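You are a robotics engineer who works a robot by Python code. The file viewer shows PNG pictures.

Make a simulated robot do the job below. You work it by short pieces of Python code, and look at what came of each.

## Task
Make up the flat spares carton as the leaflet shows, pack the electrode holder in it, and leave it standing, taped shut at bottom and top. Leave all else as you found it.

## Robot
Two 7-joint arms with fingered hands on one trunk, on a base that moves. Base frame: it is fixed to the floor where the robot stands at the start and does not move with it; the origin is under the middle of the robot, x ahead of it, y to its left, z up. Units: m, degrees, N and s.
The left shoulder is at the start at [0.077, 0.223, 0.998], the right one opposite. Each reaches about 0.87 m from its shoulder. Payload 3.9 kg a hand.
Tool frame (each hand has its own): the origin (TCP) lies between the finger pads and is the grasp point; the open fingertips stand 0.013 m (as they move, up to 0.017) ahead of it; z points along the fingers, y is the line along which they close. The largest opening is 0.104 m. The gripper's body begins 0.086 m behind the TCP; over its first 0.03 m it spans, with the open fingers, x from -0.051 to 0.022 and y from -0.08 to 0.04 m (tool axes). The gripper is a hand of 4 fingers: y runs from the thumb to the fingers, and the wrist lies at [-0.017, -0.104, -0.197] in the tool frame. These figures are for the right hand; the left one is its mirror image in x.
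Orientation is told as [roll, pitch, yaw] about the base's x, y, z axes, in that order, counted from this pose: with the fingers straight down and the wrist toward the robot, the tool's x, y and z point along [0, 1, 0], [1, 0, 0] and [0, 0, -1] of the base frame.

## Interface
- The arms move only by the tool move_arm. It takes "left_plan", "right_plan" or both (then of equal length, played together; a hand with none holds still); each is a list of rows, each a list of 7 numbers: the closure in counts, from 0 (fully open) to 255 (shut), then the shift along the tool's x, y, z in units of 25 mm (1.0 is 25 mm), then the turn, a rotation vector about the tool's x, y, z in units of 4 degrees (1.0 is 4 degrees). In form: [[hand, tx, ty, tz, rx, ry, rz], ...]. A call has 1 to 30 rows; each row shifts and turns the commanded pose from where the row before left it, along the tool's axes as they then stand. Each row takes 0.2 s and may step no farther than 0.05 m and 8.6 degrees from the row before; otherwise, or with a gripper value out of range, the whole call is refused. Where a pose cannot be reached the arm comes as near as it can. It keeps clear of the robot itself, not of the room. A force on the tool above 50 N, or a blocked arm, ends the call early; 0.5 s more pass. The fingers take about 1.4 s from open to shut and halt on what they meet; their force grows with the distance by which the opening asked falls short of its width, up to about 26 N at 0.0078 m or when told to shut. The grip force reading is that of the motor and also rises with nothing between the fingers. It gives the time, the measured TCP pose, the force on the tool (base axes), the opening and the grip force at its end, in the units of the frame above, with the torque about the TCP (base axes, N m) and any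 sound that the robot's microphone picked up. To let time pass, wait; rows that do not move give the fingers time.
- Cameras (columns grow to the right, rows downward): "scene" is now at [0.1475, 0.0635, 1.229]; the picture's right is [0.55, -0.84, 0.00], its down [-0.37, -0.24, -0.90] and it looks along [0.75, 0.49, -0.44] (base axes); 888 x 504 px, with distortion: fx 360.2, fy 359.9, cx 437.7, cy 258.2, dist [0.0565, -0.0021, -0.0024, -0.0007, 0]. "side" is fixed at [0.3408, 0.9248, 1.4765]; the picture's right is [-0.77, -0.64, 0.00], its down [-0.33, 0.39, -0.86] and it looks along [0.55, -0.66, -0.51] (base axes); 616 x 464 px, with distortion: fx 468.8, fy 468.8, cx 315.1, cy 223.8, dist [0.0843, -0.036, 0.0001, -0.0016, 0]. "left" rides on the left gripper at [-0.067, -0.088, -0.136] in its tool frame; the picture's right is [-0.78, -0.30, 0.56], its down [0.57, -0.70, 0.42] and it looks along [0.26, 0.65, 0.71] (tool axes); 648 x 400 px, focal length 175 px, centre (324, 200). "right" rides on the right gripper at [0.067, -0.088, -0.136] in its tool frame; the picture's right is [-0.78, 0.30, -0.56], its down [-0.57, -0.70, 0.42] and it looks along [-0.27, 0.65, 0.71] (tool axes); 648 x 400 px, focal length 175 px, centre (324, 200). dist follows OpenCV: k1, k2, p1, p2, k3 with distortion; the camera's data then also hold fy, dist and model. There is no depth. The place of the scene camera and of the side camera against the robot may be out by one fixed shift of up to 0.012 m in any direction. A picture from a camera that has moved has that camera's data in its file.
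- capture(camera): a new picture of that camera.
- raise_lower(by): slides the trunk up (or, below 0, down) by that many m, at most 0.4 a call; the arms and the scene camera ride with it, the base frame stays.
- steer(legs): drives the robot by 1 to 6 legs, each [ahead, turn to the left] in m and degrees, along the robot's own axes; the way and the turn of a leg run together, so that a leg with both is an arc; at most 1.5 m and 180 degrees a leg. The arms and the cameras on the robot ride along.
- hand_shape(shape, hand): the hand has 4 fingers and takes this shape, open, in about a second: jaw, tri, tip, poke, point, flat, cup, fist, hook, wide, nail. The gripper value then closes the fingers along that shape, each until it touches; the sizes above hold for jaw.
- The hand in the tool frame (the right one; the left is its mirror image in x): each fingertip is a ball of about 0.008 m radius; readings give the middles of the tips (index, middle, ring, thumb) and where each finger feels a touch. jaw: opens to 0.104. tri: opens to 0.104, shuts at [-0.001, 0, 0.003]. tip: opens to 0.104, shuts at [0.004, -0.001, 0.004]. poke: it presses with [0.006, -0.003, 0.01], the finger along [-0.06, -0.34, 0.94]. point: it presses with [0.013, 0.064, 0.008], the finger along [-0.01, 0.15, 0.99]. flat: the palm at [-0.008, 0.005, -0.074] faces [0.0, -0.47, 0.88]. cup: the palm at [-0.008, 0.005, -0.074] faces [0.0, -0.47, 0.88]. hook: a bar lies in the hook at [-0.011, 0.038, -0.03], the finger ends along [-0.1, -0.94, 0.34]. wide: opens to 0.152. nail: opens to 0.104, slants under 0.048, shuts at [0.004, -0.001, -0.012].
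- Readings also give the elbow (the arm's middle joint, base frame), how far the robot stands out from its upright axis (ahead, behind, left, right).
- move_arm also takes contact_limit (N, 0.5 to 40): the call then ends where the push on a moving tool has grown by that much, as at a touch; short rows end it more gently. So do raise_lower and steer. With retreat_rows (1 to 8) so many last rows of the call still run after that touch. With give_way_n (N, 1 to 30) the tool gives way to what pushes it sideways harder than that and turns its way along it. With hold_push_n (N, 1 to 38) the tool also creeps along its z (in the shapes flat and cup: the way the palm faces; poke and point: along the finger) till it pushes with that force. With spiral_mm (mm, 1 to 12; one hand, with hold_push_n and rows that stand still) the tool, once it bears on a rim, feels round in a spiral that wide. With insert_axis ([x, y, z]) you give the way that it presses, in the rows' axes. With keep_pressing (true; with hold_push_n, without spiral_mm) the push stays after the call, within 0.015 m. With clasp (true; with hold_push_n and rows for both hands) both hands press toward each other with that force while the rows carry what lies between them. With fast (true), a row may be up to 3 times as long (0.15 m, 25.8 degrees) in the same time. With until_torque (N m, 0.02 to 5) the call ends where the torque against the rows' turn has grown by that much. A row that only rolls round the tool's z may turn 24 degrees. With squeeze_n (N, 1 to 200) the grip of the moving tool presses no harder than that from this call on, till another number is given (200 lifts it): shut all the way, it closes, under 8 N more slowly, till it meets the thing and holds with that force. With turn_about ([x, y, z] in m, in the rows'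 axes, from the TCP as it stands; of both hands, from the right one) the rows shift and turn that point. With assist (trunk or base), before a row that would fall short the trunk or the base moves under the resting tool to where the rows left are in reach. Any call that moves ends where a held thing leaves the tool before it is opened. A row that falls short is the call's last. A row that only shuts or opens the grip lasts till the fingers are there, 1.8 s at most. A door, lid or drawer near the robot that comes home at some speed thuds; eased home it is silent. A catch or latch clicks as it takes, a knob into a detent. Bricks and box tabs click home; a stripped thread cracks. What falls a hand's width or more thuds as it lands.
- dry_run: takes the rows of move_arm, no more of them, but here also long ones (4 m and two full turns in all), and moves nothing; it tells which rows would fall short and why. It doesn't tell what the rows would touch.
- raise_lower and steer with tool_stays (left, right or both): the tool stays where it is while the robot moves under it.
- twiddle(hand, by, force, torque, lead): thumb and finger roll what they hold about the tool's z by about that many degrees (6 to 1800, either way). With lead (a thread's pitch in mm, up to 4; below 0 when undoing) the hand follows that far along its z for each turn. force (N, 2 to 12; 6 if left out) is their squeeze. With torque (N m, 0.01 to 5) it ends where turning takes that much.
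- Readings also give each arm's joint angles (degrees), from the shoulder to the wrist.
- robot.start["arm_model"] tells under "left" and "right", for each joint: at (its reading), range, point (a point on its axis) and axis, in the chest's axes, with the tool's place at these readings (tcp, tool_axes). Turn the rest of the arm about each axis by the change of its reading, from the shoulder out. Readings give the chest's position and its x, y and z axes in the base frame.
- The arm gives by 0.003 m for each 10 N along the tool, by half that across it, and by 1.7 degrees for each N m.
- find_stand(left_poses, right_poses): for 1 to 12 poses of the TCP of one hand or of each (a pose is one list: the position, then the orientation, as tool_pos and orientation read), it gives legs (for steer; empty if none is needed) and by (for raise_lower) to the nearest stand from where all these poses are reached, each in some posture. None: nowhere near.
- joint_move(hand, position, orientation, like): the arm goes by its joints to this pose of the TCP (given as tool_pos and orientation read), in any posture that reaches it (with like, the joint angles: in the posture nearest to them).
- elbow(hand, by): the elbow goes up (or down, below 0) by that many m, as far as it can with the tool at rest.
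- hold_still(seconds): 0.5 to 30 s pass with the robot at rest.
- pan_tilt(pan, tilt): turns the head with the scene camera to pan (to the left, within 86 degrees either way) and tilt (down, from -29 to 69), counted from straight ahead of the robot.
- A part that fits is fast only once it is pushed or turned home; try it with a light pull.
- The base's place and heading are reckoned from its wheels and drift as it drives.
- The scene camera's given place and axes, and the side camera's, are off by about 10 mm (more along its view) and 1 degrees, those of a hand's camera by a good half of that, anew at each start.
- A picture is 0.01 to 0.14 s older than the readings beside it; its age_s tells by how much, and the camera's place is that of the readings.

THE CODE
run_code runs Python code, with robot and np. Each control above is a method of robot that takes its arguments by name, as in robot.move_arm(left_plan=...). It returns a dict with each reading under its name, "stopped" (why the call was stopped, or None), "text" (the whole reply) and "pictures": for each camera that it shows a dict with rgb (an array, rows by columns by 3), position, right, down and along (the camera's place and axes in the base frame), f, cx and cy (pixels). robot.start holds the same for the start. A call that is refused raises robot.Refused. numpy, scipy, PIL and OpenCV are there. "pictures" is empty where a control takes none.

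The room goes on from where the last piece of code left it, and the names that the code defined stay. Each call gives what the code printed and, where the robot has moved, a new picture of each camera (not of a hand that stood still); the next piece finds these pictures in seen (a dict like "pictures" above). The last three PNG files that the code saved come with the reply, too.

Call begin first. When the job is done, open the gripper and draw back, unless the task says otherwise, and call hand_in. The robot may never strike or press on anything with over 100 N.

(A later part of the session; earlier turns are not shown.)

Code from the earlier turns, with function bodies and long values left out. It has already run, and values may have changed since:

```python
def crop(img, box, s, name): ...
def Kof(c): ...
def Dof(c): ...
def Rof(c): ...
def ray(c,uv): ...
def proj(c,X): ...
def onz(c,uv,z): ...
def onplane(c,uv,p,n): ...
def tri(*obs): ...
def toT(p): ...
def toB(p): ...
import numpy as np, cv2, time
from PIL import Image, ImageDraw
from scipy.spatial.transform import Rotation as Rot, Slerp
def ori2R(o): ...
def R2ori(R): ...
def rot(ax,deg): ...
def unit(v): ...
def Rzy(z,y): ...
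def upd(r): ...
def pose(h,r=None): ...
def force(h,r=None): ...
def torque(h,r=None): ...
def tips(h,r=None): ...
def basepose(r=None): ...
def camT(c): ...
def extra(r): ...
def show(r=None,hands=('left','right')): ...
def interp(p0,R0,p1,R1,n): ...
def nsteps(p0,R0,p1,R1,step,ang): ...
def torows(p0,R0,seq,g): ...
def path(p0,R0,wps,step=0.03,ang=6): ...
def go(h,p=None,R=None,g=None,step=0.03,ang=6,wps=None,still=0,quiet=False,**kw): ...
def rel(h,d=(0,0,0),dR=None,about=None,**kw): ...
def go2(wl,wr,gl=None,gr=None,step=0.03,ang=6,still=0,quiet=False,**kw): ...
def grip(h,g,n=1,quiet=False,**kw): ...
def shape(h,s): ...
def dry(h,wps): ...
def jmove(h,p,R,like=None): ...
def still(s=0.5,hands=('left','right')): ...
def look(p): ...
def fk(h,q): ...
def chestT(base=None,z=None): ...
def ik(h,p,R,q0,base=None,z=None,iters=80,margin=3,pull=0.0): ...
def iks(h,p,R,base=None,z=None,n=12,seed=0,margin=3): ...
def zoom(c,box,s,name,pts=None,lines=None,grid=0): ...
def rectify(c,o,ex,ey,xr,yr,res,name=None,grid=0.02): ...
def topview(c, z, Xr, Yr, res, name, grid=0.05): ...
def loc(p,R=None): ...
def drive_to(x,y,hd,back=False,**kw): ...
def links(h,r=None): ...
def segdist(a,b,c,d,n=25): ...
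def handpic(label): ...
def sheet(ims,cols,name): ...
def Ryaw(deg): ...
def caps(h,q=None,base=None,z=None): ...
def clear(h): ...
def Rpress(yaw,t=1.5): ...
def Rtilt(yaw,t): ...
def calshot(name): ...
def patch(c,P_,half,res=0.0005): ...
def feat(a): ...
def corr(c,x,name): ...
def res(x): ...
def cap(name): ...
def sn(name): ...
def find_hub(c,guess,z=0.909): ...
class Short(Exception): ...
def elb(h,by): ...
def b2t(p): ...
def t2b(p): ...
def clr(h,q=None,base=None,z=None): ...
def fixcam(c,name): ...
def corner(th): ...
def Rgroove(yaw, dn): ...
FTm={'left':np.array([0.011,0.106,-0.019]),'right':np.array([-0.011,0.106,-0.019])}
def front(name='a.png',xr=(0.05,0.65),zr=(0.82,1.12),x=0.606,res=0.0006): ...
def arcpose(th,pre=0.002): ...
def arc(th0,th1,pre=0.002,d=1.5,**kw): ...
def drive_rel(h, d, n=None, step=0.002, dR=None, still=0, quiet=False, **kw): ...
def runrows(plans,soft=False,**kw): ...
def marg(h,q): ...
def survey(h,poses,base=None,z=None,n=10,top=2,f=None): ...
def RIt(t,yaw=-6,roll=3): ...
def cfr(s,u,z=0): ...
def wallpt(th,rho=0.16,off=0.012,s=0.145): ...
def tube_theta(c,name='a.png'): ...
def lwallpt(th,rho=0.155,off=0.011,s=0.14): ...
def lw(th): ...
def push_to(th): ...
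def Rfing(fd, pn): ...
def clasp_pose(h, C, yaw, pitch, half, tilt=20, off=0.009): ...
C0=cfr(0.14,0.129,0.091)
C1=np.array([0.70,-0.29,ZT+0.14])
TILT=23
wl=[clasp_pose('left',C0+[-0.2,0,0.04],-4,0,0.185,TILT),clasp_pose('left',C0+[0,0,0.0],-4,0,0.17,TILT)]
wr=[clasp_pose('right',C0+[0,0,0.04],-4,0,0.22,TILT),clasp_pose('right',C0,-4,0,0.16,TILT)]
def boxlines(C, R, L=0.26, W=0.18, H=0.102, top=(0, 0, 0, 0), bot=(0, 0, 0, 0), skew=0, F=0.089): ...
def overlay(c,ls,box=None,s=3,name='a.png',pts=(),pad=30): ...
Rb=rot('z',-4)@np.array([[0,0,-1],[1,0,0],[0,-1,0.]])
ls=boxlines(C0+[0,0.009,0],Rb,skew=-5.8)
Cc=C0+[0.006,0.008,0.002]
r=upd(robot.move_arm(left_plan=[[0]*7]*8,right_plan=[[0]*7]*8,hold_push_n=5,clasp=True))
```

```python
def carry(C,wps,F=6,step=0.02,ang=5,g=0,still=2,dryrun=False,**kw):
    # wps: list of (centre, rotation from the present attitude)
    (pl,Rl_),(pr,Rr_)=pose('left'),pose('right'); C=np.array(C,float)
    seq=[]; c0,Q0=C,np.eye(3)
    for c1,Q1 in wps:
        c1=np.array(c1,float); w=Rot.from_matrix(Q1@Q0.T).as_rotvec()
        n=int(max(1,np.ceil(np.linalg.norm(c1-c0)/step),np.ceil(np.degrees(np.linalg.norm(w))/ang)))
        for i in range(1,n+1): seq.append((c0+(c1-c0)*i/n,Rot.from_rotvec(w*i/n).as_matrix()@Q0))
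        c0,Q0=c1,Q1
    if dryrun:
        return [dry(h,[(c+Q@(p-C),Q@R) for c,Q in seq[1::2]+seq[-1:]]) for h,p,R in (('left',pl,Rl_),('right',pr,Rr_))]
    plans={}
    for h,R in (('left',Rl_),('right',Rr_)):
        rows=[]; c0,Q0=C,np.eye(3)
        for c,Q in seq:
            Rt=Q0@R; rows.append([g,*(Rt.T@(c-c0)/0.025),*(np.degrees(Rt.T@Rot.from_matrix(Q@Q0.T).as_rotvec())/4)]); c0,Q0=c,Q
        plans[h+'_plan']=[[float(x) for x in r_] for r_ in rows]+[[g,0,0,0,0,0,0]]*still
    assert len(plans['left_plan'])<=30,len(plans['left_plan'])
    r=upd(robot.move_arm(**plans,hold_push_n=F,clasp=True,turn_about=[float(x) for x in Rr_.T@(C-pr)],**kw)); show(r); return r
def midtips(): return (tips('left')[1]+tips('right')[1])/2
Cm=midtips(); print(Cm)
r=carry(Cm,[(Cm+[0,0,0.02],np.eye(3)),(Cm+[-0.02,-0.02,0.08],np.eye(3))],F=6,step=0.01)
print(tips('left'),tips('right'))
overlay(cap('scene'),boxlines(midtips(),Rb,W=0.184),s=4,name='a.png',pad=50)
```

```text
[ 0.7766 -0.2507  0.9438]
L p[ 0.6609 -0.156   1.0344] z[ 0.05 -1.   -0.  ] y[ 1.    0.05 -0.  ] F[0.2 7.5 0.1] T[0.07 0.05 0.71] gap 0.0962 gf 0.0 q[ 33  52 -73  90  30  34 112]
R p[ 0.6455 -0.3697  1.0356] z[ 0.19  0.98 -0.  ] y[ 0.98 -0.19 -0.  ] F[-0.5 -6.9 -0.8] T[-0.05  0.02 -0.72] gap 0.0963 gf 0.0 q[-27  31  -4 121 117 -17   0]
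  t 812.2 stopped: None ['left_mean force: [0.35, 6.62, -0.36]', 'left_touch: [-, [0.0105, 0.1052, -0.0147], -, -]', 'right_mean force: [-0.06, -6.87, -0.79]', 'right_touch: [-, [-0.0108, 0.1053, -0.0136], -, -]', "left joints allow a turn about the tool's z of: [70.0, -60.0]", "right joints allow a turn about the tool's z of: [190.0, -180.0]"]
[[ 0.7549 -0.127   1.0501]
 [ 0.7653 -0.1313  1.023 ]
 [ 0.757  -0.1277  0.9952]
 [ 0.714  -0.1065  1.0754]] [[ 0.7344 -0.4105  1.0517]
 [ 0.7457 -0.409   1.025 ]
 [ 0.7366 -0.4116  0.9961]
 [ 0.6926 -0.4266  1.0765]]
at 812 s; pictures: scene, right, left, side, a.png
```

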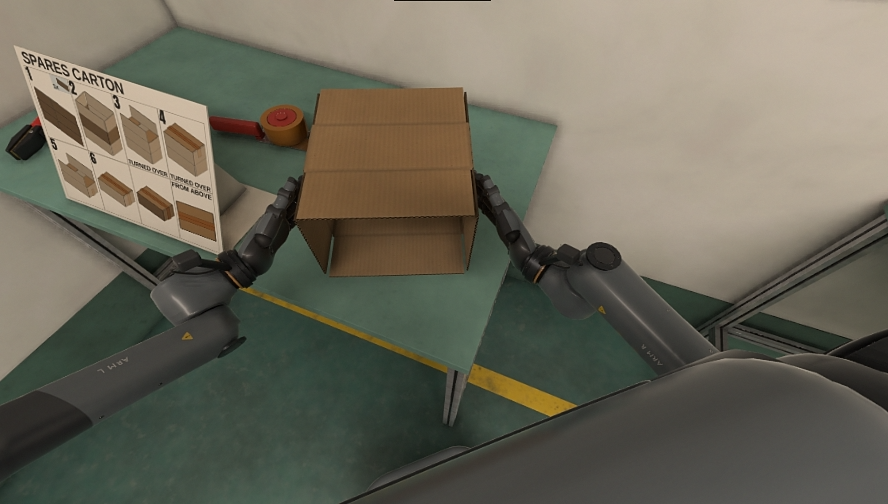

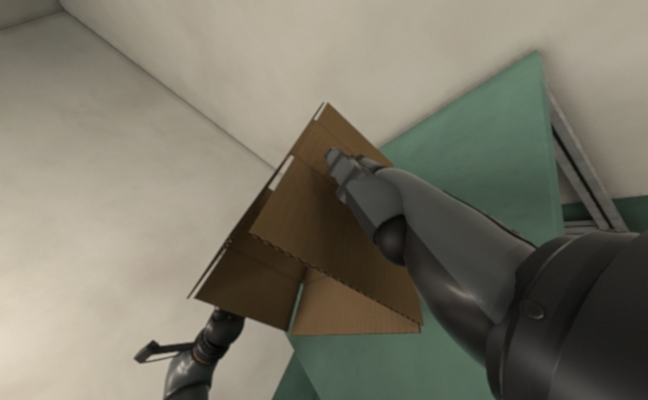

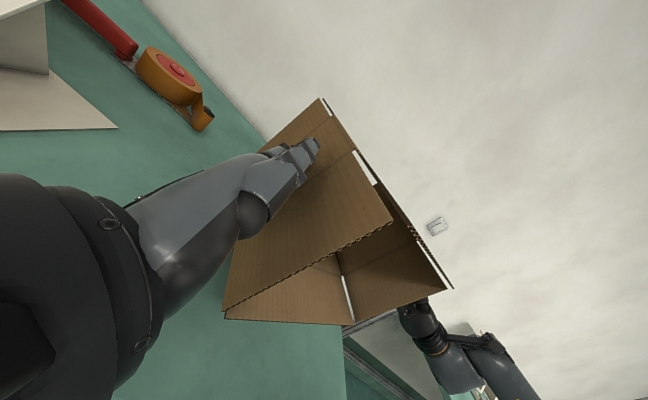

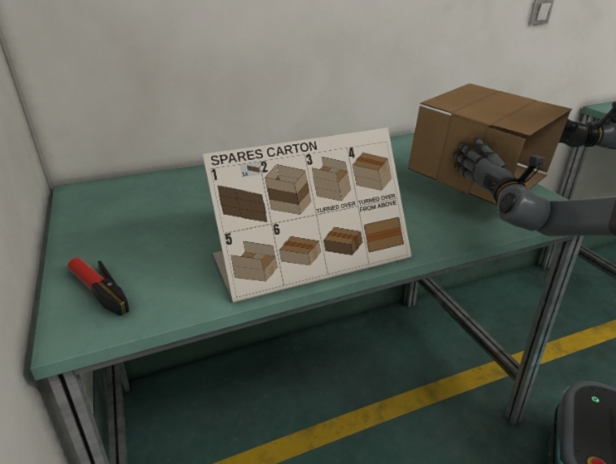

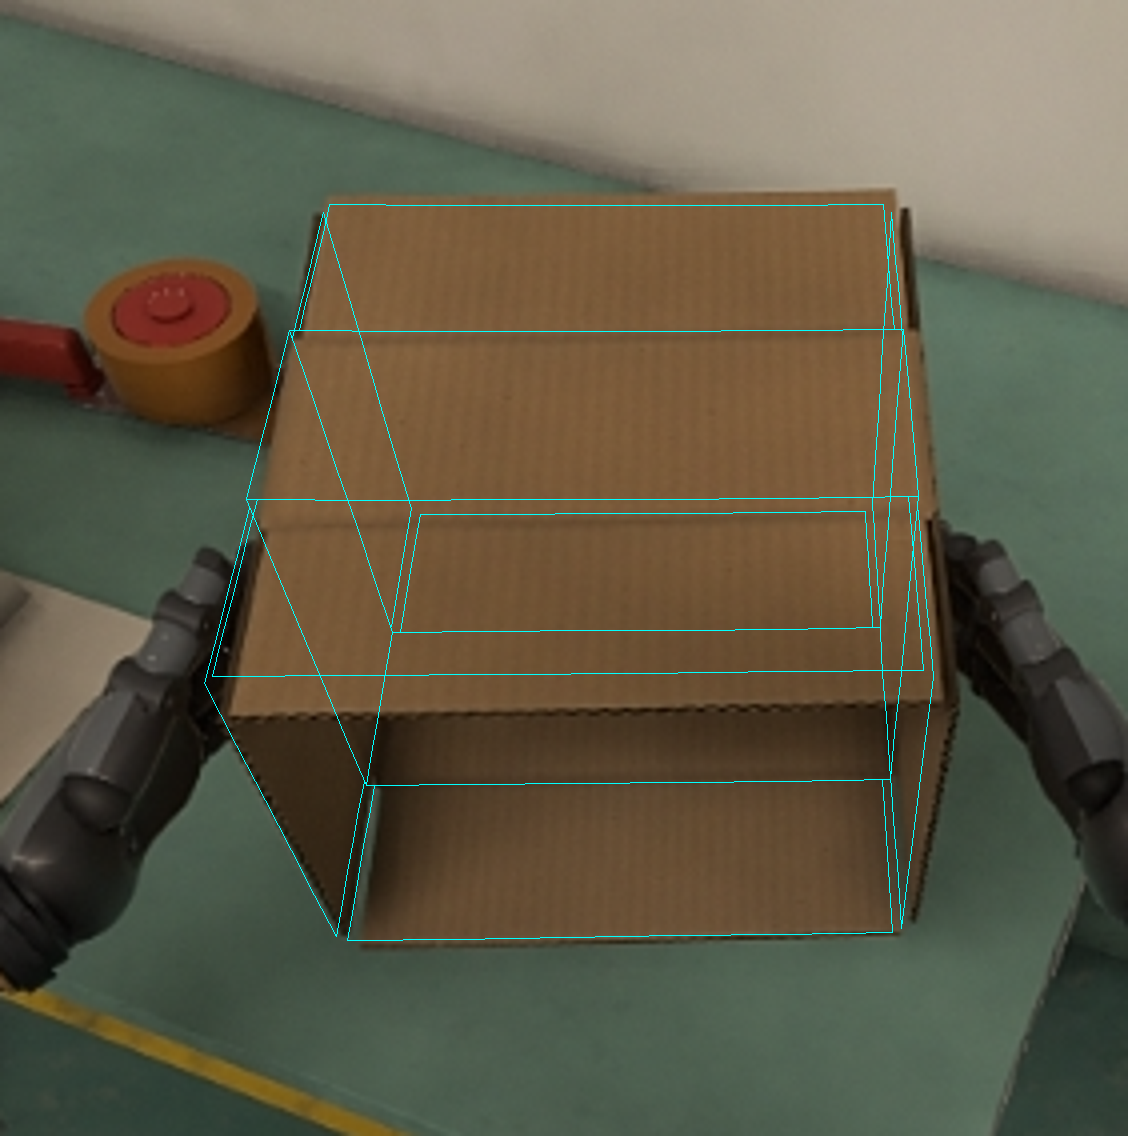

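```python
r=upd(robot.move_arm(left_plan=[[20,0,0,0,0,0,0]]*5,right_plan=[[20,0,0,0,0,0,0]]*5,hold_push_n=6,clasp=True)); show(r)
print(r['left_fingertips'],r['right_fingertips']); print(tips('left'),tips('right'))
```

```text
L p[ 0.6597 -0.1559  1.0344] z[ 0.04 -1.   -0.  ] y[1.   0.04 0.  ] F[ 0.1  5.3 -0.7] T[0.08 0.04 0.58] gap 0.0962 gf 0.0 q[ 33  52 -73  90  29  34 112]
R p[ 0.6456 -0.3703  1.0336] z[ 0.18  0.98 -0.  ] y[ 0.98 -0.18 -0.  ] F[ 0.1 -5.7 -1.6] T[-0.06  0.08 -0.59] gap 0.0963 gf 0.0 q[-27  31  -4 121 117 -18   0]
  t 818.2 stopped: None ['left_mean force: [0.45, 5.94, -0.82]', 'left_touch: [-, [0.0108, 0.1054, -0.0143], -, -]', 'right_mean force: [-0.05, -5.74, -0.84]', 'right_touch: [-, [-0.0108, 0.1041, -0.0139], -, -]', "left joints allow a turn about the tool's z of: [70.0, -60.0]", "right joints allow a turn about the tool's z of: [190.0, -180.0]"]
[[-0.0159, 0.0952, -0.0247], [0.0106, 0.1063, -0.0189], [0.039, 0.0974, -0.0239], [-0.0411, 0.0552, -0.047]] [[0.0163, 0.0949, -0.0236], [-0.0103, 0.1058, -0.02], [-0.0392, 0.0974, -0.0241], [0.0409, 0.0567, -0.0473]]
[[ 0.7538 -0.1272  1.0503]
 [ 0.7651 -0.1326  1.0238]
 [ 0.756  -0.1279  0.9954]
 [ 0.7129 -0.1066  1.0755]] [[ 0.7346 -0.4107  1.0498]
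 [ 0.746  -0.4093  1.0232]
 [ 0.7369 -0.4119  0.9943]
 [ 0.6928 -0.427   1.0746]]
at 818 s; pictures: scene, side
```

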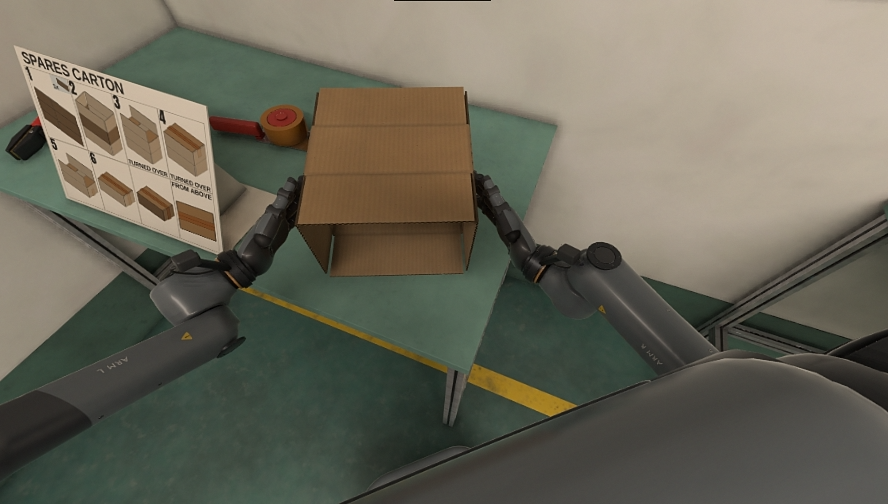

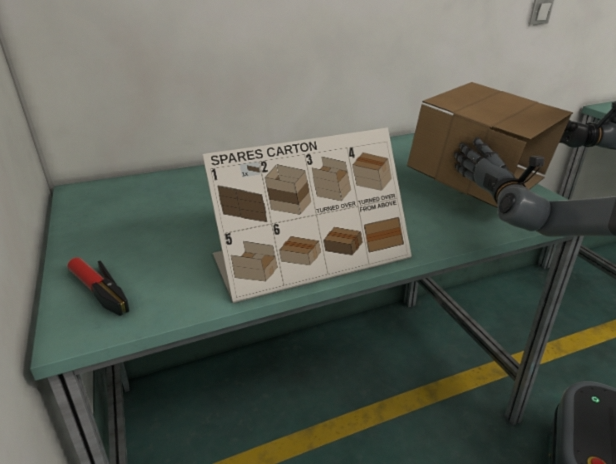

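```python
Cm=midtips(); print(Cm)
r=carry(Cm,[(np.array([Cm[0],Cm[1],0.9445]),np.eye(3))],F=5,step=0.008)
pl,Rl_=pose('left'); pr,Rr_=pose('right'); lat=rot('z',-4)@[0,1,0]
r=go2([(pl+lat*0.015,Rl_)],[(pr-lat*0.015,Rr_)],step=0.008)
Cm=midtips(); print(Cm)
overlay(cap('scene'),boxlines([Cm[0],Cm[1],0.9435],Rb,W=0.184),s=4,name='a.png',pad=50)
overlay(cap('side'),boxlines([Cm[0],Cm[1],0.9435],Rb,W=0.184),s=4,name='b.png')
```

```text
[ 0.7555 -0.2709  1.0235]
L p[ 0.6597 -0.1553  0.956 ] z[ 0.04 -1.   -0.  ] y[1.   0.04 0.01] F[ 0.4  5.2 -1.1] T[0.02 0.06 0.53] gap 0.0962 gf 0.1 q[ 33  41 -79  71  29  44 110]
R p[ 0.6461 -0.3712  0.9563] z[ 0.18  0.98 -0.  ] y[ 0.98 -0.18 -0.  ] F[ 0.2 -6.  -0.8] T[-0.02  0.06 -0.53] gap 0.0 gf 0.1 q[-24  17   0 105 120 -32 -15]
  t 821.1 stopped: None ['left_mean force: [0.59, 5.22, 0.08]', 'left_touch: [-, [0.012, 0.1053, -0.0139], -, -]', 'right_mean force: [-0.45, -5.09, -0.99]', 'right_touch: [-, [-0.0109, 0.1053, -0.0146], -, -]', "left joints allow a turn about the tool's z of: [40.0, -60.0]", "right joints allow a turn about the tool's z of: [200.0, -160.0]"]
L p[ 0.6609 -0.144   0.9564] z[ 0.02 -1.    0.  ] y[1.   0.02 0.  ] F[ 0.5  0.  -1.2] T[ 0.04 -0.05  0.01] gap 0.0962 gf 0.0 q[ 34  42 -80  69  28  47 112]
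R p[ 0.6432 -0.384   0.9558] z[ 0.16  0.99 -0.  ] y[ 0.99 -0.16  0.  ] F[-0.4 -0.1 -0.1] T[ 0.04 -0.03  0.01] gap 0.0 gf 0.1 q[-24  18   2 104 121 -35 -15]
  t 822.1 stopped: None ["left joints allow a turn about the tool's z of: [30.0, -60.0]", "right joints allow a turn about the tool's z of: [200.0, -160.0]"]
[ 0.7519 -0.2715  0.9453]
at 822 s; pictures: scene, right, left, side, a.png, b.png
```

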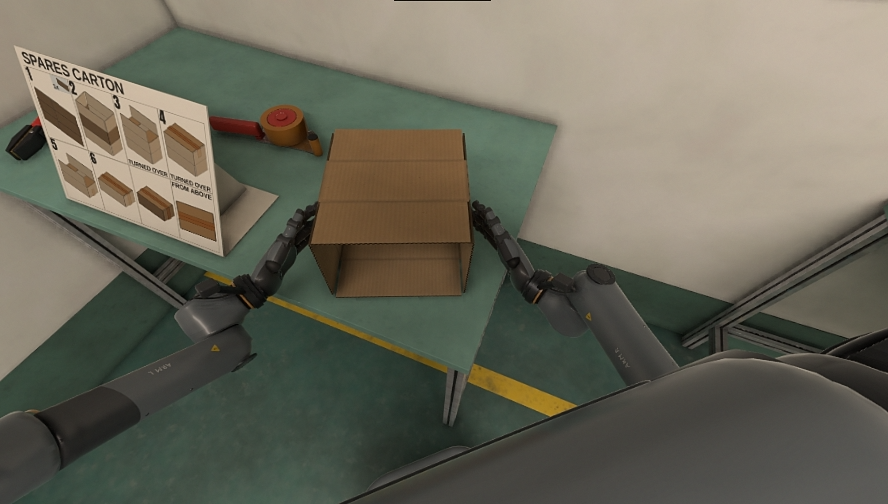

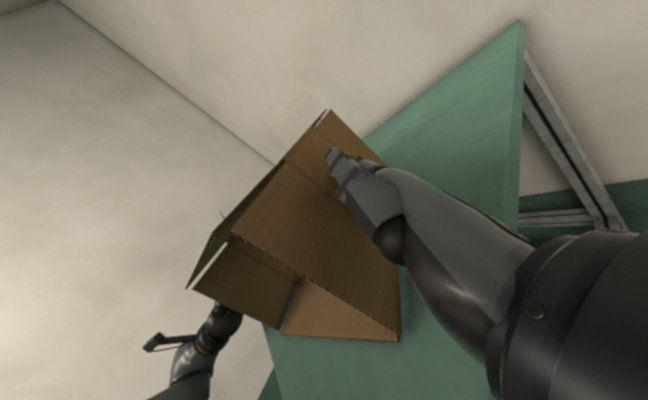

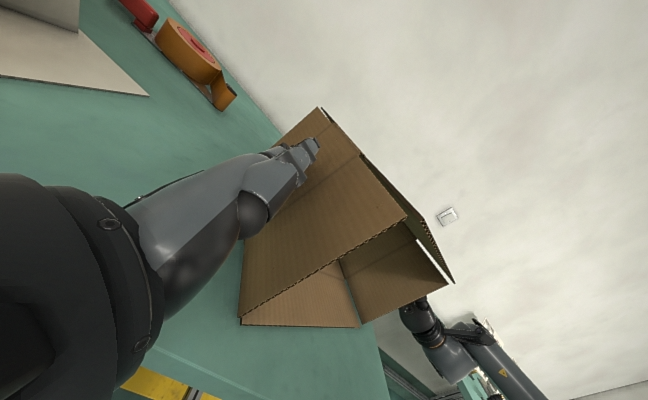

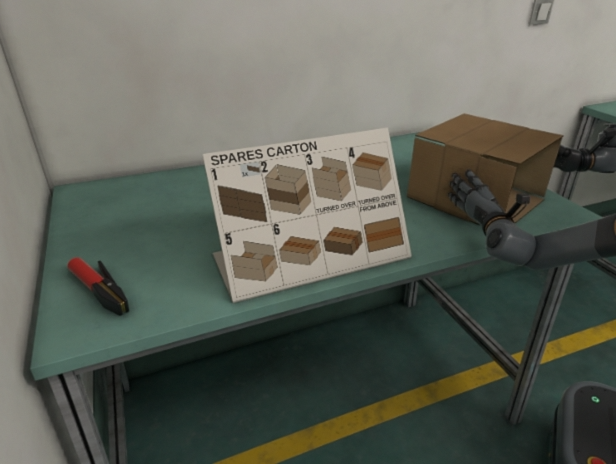

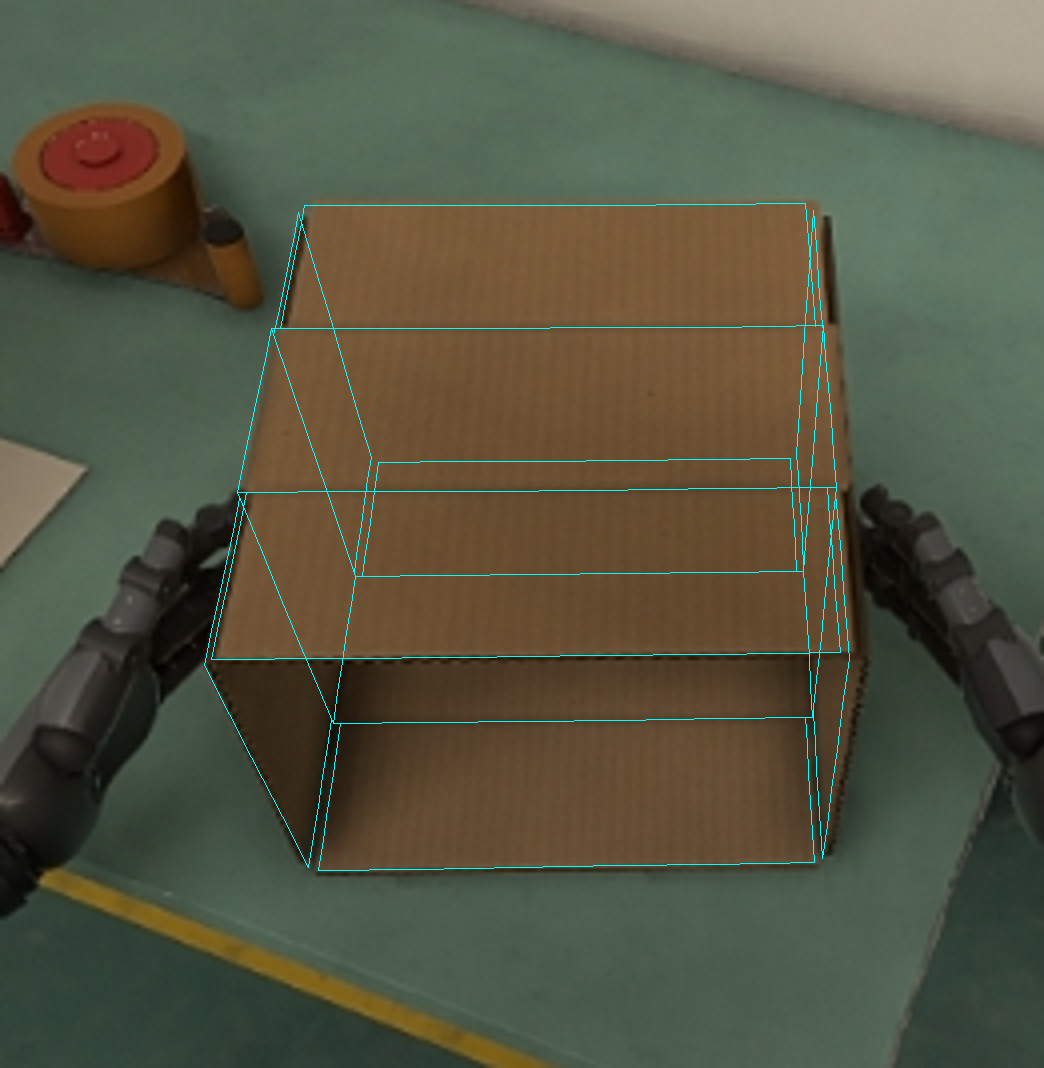

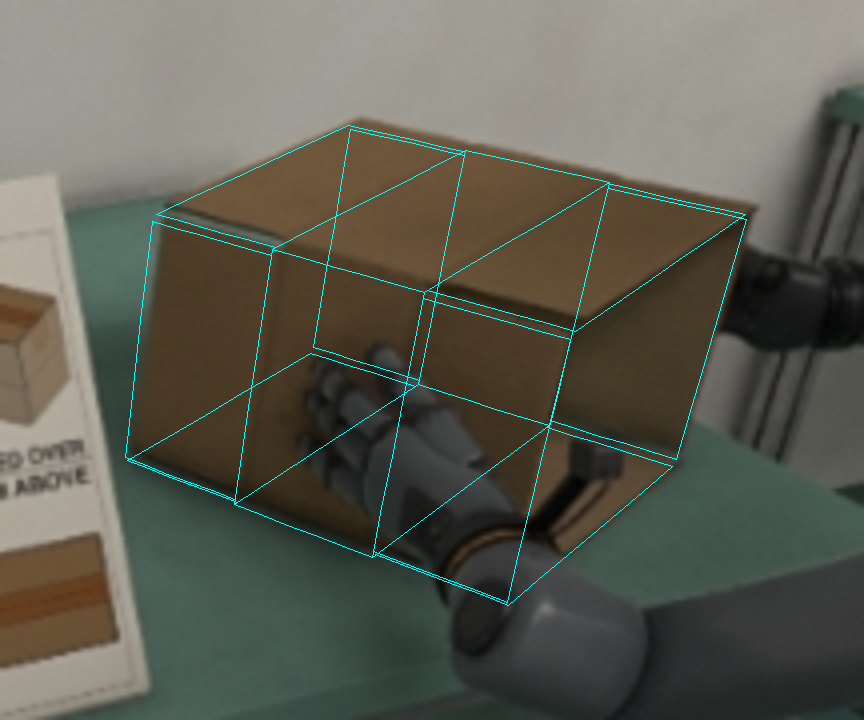

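```python
Cb=np.array([0.7515,-0.2735,0.9435]); YW=-4.3
fw=rot('z',YW)@[1,0,0]; lat=rot('z',YW)@[0,1,0]
def cl2(C,half,roll=7.2):
    pl,Rl_=clasp_pose('left',C+fw*0.004+[0,0,0.014],YW,0,half,TILT); tp=pl+Rl_@FTm['left']
    Rl_=rot(fw,-roll)@Rl_; pl=tp-Rl_@FTm['left']
    return (pl,Rl_),clasp_pose('right',C,YW,0,half,TILT)
a,b=cl2(Cb,0.145); print(a[0]+a[1]@np.array([0.039,0.0968,-0.0238]),a[0]+a[1]@FTm['left'])
r=go2([a],[b],step=0.01,ang=3)
a,b=cl2(Cb,0.131)
r=go2([a],[b],step=0.005)
r=upd(robot.move_arm(left_plan=[[0]*7]*8,right_plan=[[0]*7]*8,hold_push_n=6,clasp=True)); show(r)
print(tips('left'),tips('right'))
```

```text
[ 0.7575 -0.1191  0.9292] [ 0.767  -0.1202  0.9575]
L p[ 0.6616 -0.1382  0.9736] z[ 0.01 -0.99  0.13] y[ 1.    0.01 -0.01] F[0.  1.4 0. ] T[ 0.   -0.02  0.  ] gap 0.0962 gf 0.0 q[ 35  40 -80  66  30  53 116]
R p[ 0.6395 -0.3916  0.9565] z[ 0.16  0.99 -0.  ] y[ 0.99 -0.16  0.  ] F[-0.3 -1.   0.3] T[-0.05 -0.02 -0.02] gap 0.0 gf 0.2 q[-25  18   3 105 122 -36 -15]
  t 823.1 stopped: None ["left joints allow a turn about the tool's z of: [30.0, -60.0]", "right joints allow a turn about the tool's z of: [200.0, -160.0]"]
L p[ 0.6617 -0.1531  0.9702] z[ 0.02 -0.99  0.12] y[ 1.    0.02 -0.01] F[-0.4  1.7  0.8] T[ 0.01 -0.06  0.08] gap 0.0962 gf 0.1 q[ 34  40 -80  68  30  51 115]
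R p[ 0.6401 -0.3781  0.9546] z[ 0.16  0.99 -0.  ] y[ 0.99 -0.16  0.  ] F[ 0.  -1.3 -0.2] T[ 0.01 -0.04 -0.08] gap 0.0 gf 0.1 q[-24  17   1 105 120 -35 -16]
  t 824.6 stopped: None ['left_touch: [-, -, [0.0394, 0.0969, -0.0175], -]', 'right_touch: [-, [-0.0108, 0.104, -0.0124], -, -]', "left joints allow a turn about the tool's z of: [30.0, -60.0]", "right joints allow a turn about the tool's z of: [200.0, -160.0]"]
L p[ 0.6613 -0.1574  0.9691] z[ 0.03 -0.99  0.11] y[ 1.    0.03 -0.01] F[1.1 5.4 0.7] T[ 0.23 -0.11  0.64] gap 0.0962 gf 0.0 q[ 33  40 -78  69  31  49 114]
R p[ 0.6397 -0.373   0.9552] z[0.18 0.98 0.  ] y[ 0.98 -0.18  0.  ] F[ 0.1 -6.   0.1] T[-0.04 -0.05 -0.6 ] gap 0.0 gf 0.1 q[-25  16   1 105 120 -33 -16]
  t 826.8 stopped: None ['left_mean force: [-0.25, 4.33, 1.35]', 'left_touch: [-, [0.0119, 0.1062, -0.0145], [0.0399, 0.0963, -0.0197], -]', 'right_mean force: [0.01, -3.56, 0.05]', 'right_touch: [[0.0169, 0.0942, -0.0177], [-0.0105, 0.1066, -0.0156], -, -]', "left joints allow a turn about the tool's z of: [40.0, -60.0]", "right joints allow a turn about the tool's z of: [200.0, -160.0]"]
[[ 0.7557 -0.1279  0.9811]
 [ 0.7665 -0.1352  0.9546]
 [ 0.7576 -0.1349  0.9266]
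 [ 0.7151 -0.1042  1.0039]] [[ 0.7299 -0.4153  0.9722]
 [ 0.7413 -0.4134  0.9441]
 [ 0.7311 -0.4146  0.9161]
 [ 0.6866 -0.43    0.9961]]
at 827 s; pictures: scene, right, left, side
```

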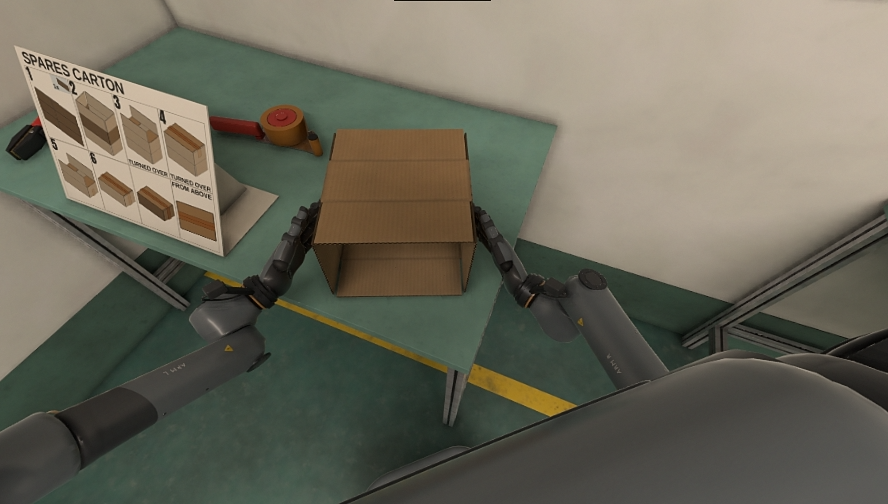

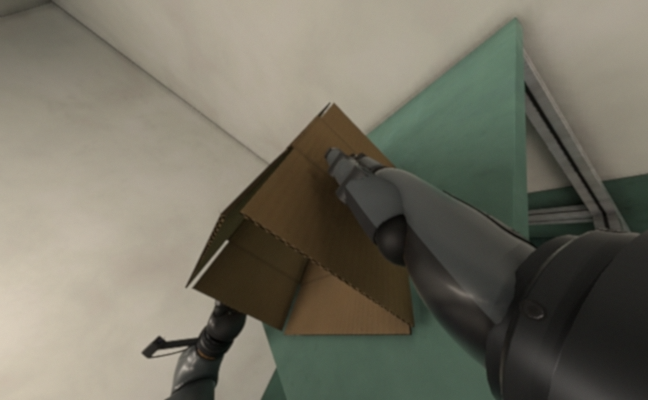

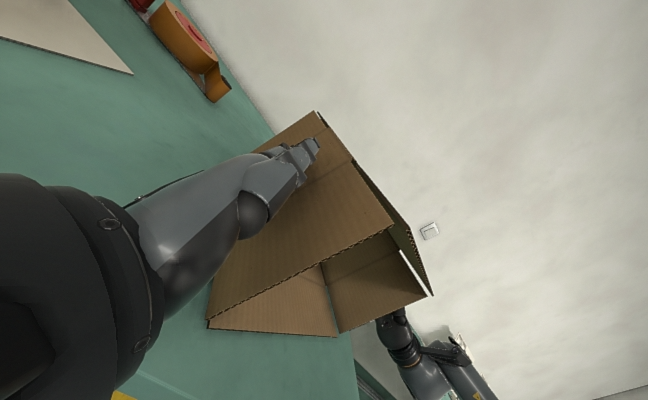

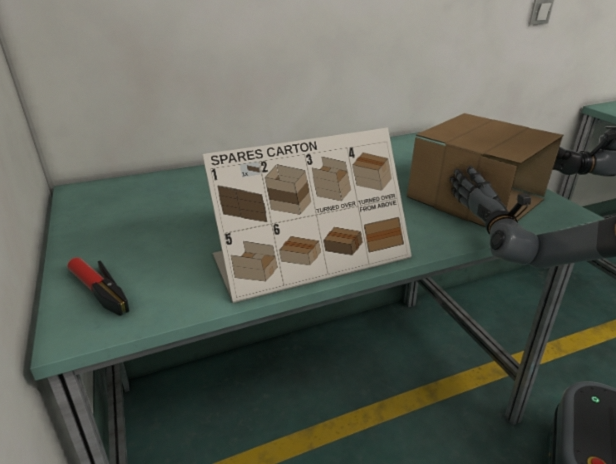

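```python
Cb=np.array([0.7515,-0.2745,0.9435])
Cu=np.array([0.735,-0.275,1.035])
Q=lambda a,y=0:rot('z',y)@rot(lat,a)
w=[(Cb+[0,0,0.03],np.eye(3)),(Cu,Q(15)),(Cu,Q(50)),(Cu,Q(90))]
d=carry(Cb,w,dryrun=True); print(d)
if all('every row' in x for x in d):
    r=carry(Cb,w[:3],F=7,step=0.012,ang=4)
    overlay(cap('scene'),boxlines(Cu,Q(50)@Rb,W=0.184),s=3,name='a.png',pad=50)
```

```text
['left hand would fall short: row 8, 9, 10, 11 (row 8: joint 3, 7 at its end (1 is at the shoulder); short by 0.013 m and 7.0 degrees; another posture of the arm reaches the last pose; with assist the robot looks for a place from which the rows are in reach)\nleft fingertips at the last pose, as now bent (base frame): [[0.783, -0.137, 1.042], [0.755, -0.141, 1.031], [0.727, -0.139, 1.04], [0.808, -0.118, 1.083]]', 'every row is in reach\nright fingertips at the last pose, as now bent (base frame): [[0.754, -0.413, 1.046], [0.726, -0.409, 1.035], [0.698, -0.409, 1.045], [0.777, -0.432, 1.088]]']
at 827 s; pictures: scene, side
```

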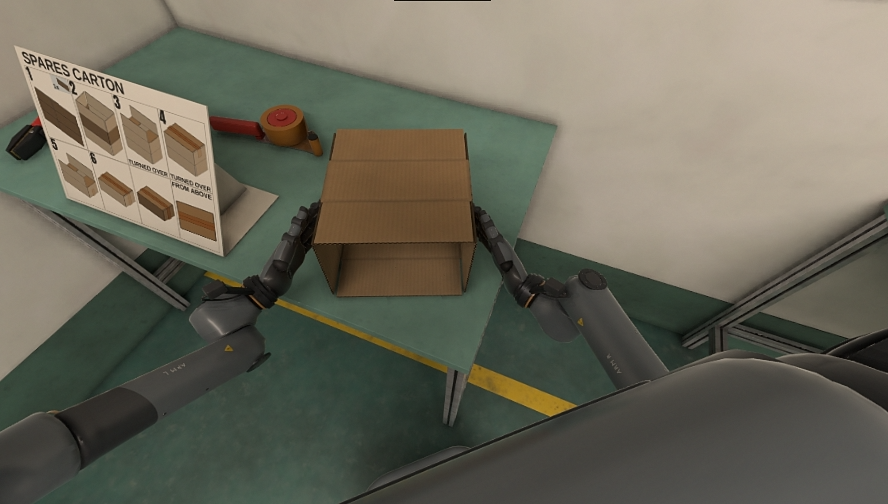

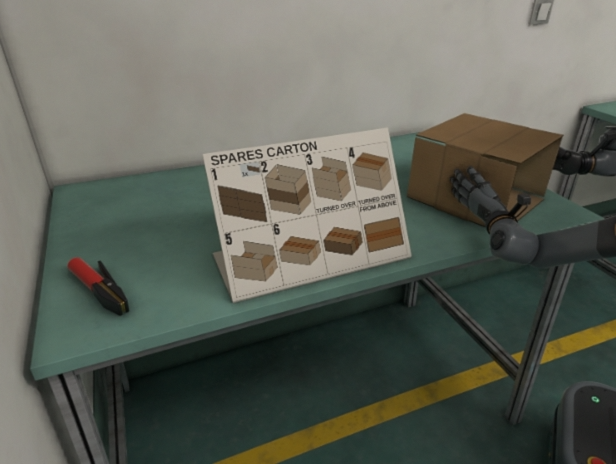

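```python
def okc(C,w):
    d=carry(C,w,dryrun=True); return [('ok' if 'every row' in x else x[:130]) for x in d]
for Cu_,y in (((0.735,-0.275,1.035),10),((0.735,-0.275,1.035),20),((0.735,-0.275,1.035),-10),((0.70,-0.275,1.035),0),((0.735,-0.31,1.035),10),((0.76,-0.275,1.035),10)):
    Cu=np.array(Cu_)
    print(Cu_,y,okc(Cb,[(Cb+[0,0,0.03],np.eye(3)),(Cu,Q(15,y/2)),(Cu,Q(50,y)),(Cu,Q(90,y)),(Cu+[0,0,-0.045],Q(90,y))]))
```

```text
(0.735, -0.275, 1.035) 10 ['ok', 'ok']
(0.735, -0.275, 1.035) 20 ['ok', 'ok']
(0.735, -0.275, 1.035) -10 ['left hand would fall short: row 8, 9, 10, 11, 12, 13 (row 8: joint 3, 7 at its end (1 is at the shoulder); short by 0.015 m and 8.', 'ok']
(0.7, -0.275, 1.035) 0 ['left hand would fall short: row 9, 10, 11, 12, 13 (row 9: joint 3, 7 at its end (1 is at the shoulder); short by 0.018 m and 10.0 ', 'ok']
(0.735, -0.31, 1.035) 10 ['ok', 'ok']
(0.76, -0.275, 1.035) 10 ['ok', 'ok']
at 827 s; pictures: scene, side
```

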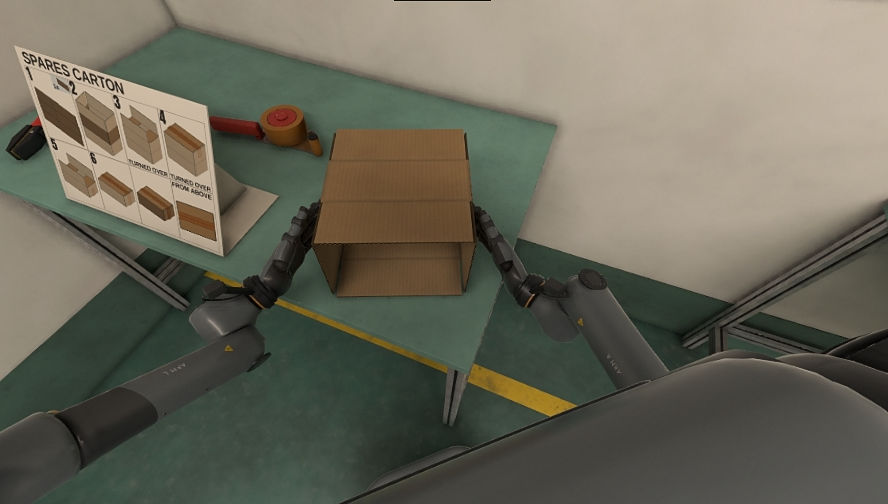

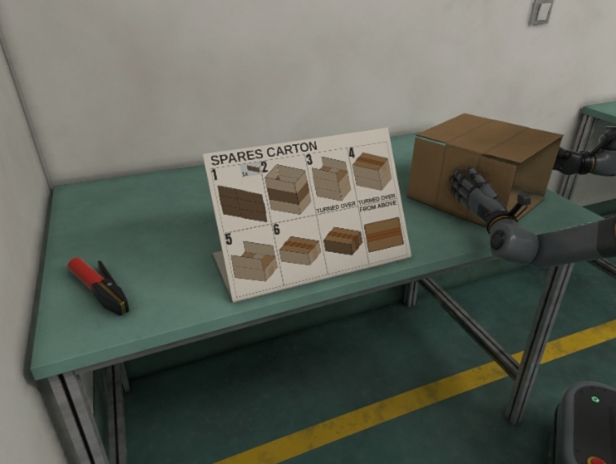

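```python
Cu=np.array([0.74,-0.28,1.035])
w=[(Cb+[0,0,0.03],np.eye(3)),(Cu,Q(15,12)),(Cu,Q(50,22)),(Cu,Q(90,25))]
print(okc(Cb,w),okc(Cb,w+[(Cu,Q(90,45))]),okc(Cb,w+[(Cu,Q(90,66))]))
r=carry(Cb,w[:3],F=7,step=0.012,ang=4)
overlay(cap('scene'),boxlines(Cu,Q(50,22)@Rb,W=0.184),s=3,name='a.png',pad=50)
```

```text
['ok', 'ok'] ['ok', 'right hand would fall short: row 14, 15 (row 14: the arm is stretched; short by 0.004 m and 2.0 degrees; no clear posture reaches '] ["left hand would fall short: row 16, 17 (row 16: the arm would meet the robot's body; short by 0.005 m and 3.0 degrees; another pos", 'right hand would fall short: row 14, 15, 16, 17 (row 14: the arm is stretched; short by 0.01 m and 5.0 degrees; no clear posture r']
L p[ 0.6689 -0.188   1.127 ] z[ 0.44 -0.9  -0.03] y[ 0.56  0.3  -0.77] F[-2.2  5.7 -0.4] T[0.63 0.23 0.34] gap 0.0962 gf 0.1 q[ 14  39 -35 126  39 -47 136]
R p[ 0.7212 -0.397   1.1206] z[-0.24  0.97 -0.1 ] y[ 0.64  0.08 -0.76] F[ 2.6 -7.   0.4] T[-0.58 -0.16 -0.44] gap 0.0961 gf 0.0 q[  8  76 -15 112 118 -45  76]
  t 831.5 stopped: None ['left_mean force: [-1.72, 7.14, -0.73]', 'left_touch: [-, [0.0123, 0.1052, -0.013], [0.0393, 0.0957, -0.017], -]', 'right_mean force: [2.21, -7.22, -0.74]', 'right_touch: [-, [-0.0111, 0.1056, -0.016], -, -]', "left joints allow a turn about the tool's z of: [360.0, -120.0]", "right joints allow a turn about the tool's z of: [110.0, -150.0]"]
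at 832 s; pictures: scene, right, left, side, a.png
```

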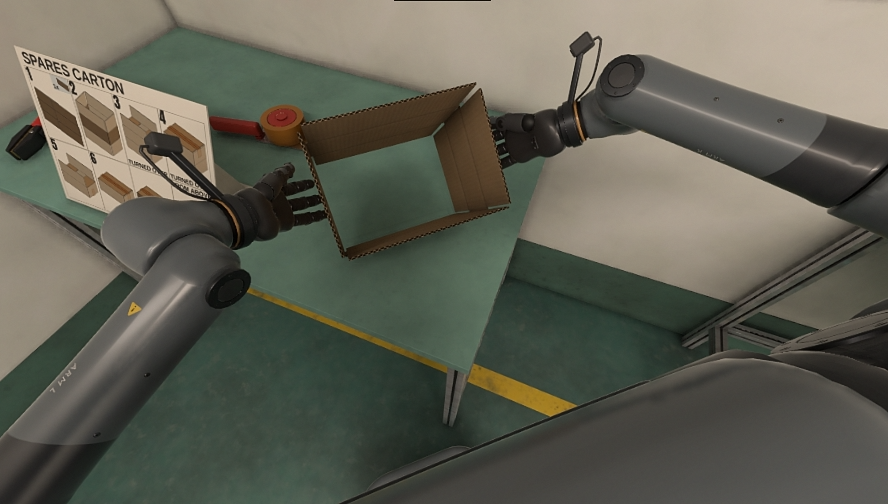

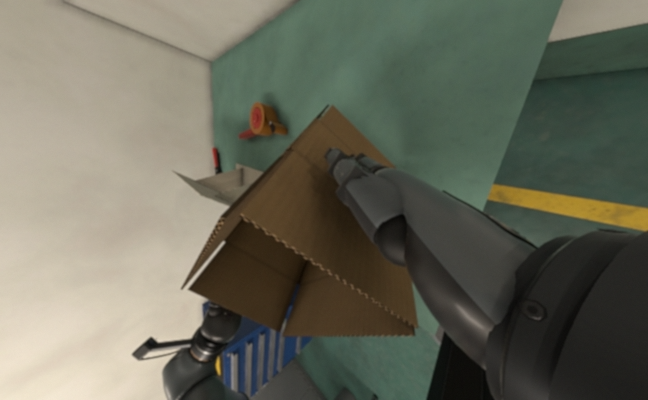

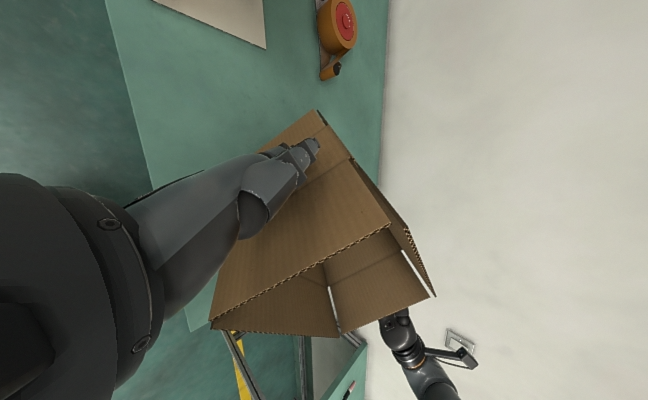

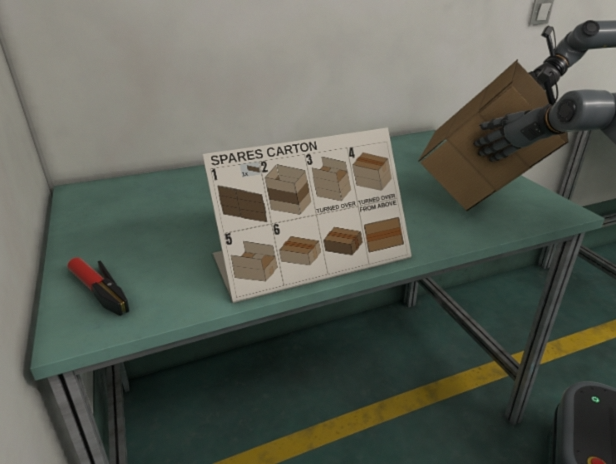

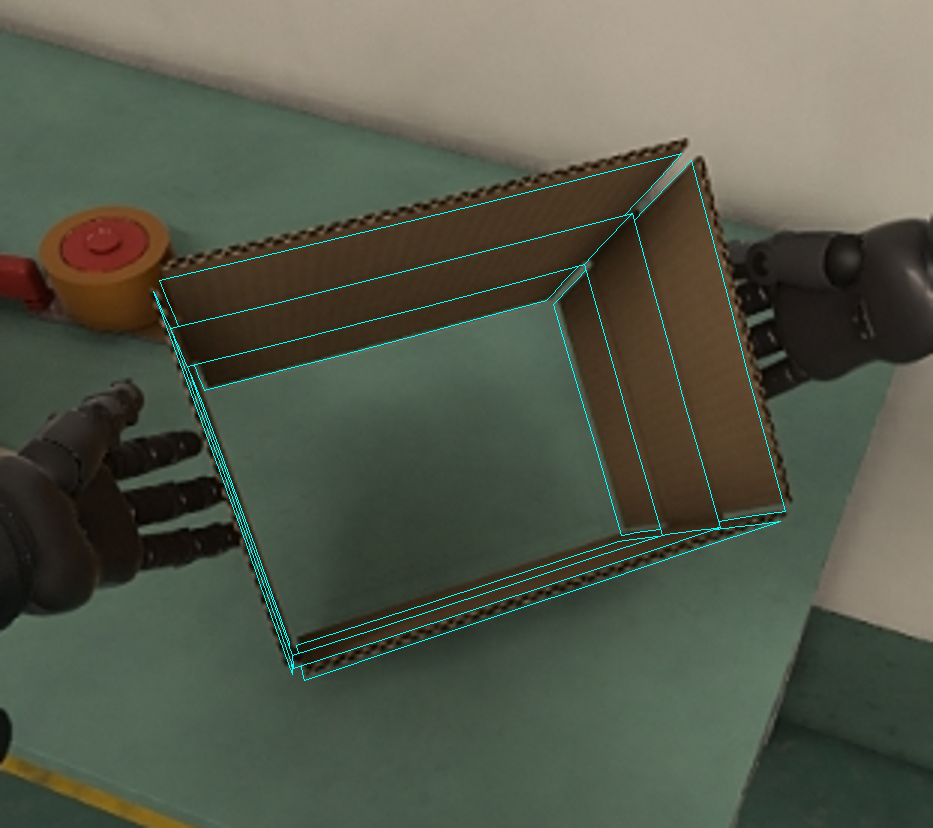

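```python
Q0=Q(50,22); Cn=np.array([0.73,-0.28,1.03])
w=[(Cn,Q(90,30)@Q0.T),(np.array([0.73,-0.28,0.998]),Q(90,30)@Q0.T)]
d=okc(Cu,w); print(d)
if d==['ok','ok']:
    r=carry(Cu,w,F=7,step=0.008,ang=4)
    ls=boxlines(w[-1][0],Q(90,30)@Rb,W=0.184)
    overlay(cap('scene'),ls,s=3,name='a.png',pad=50); overlay(cap('side'),ls,s=4,name='b.png')
```

```text
['ok', 'ok']
L p[ 0.7093 -0.1689  1.0913] z[ 0.5  -0.86 -0.12] y[-0.07  0.1  -0.99] F[-3.5  6.2 -1.2] T[ 0.67  0.3  -0.2 ] gap 0.0962 gf 0.0 q[ 28  34 -29 110  68 -70 153]
R p[ 0.7871 -0.3692  1.0971] z[-0.46  0.88 -0.13] y[ 0.06 -0.11 -0.99] F[ 4.1 -6.4  0. ] T[-0.68 -0.32  0.09] gap 0.0 gf 0.1 q[ 50  54 -38  67 114 -91  94]
  t 835.6 stopped: None ['left_mean force: [-2.98, 6.74, -0.52]', 'left_touch: [-, [0.0122, 0.1034, -0.0129], [0.0388, 0.0959, -0.0168], -]', 'right_mean force: [3.55, -6.59, -0.8]', 'right_touch: [[0.0166, 0.0956, -0.0164], [-0.0111, 0.1049, -0.014], -, -]', "left joints allow a turn about the tool's z of: [360.0, -80.0]", "right joints allow a turn about the tool's z of: [30.0, -140.0]"]
at 836 s; pictures: scene, right, left, side, a.png, b.png
```

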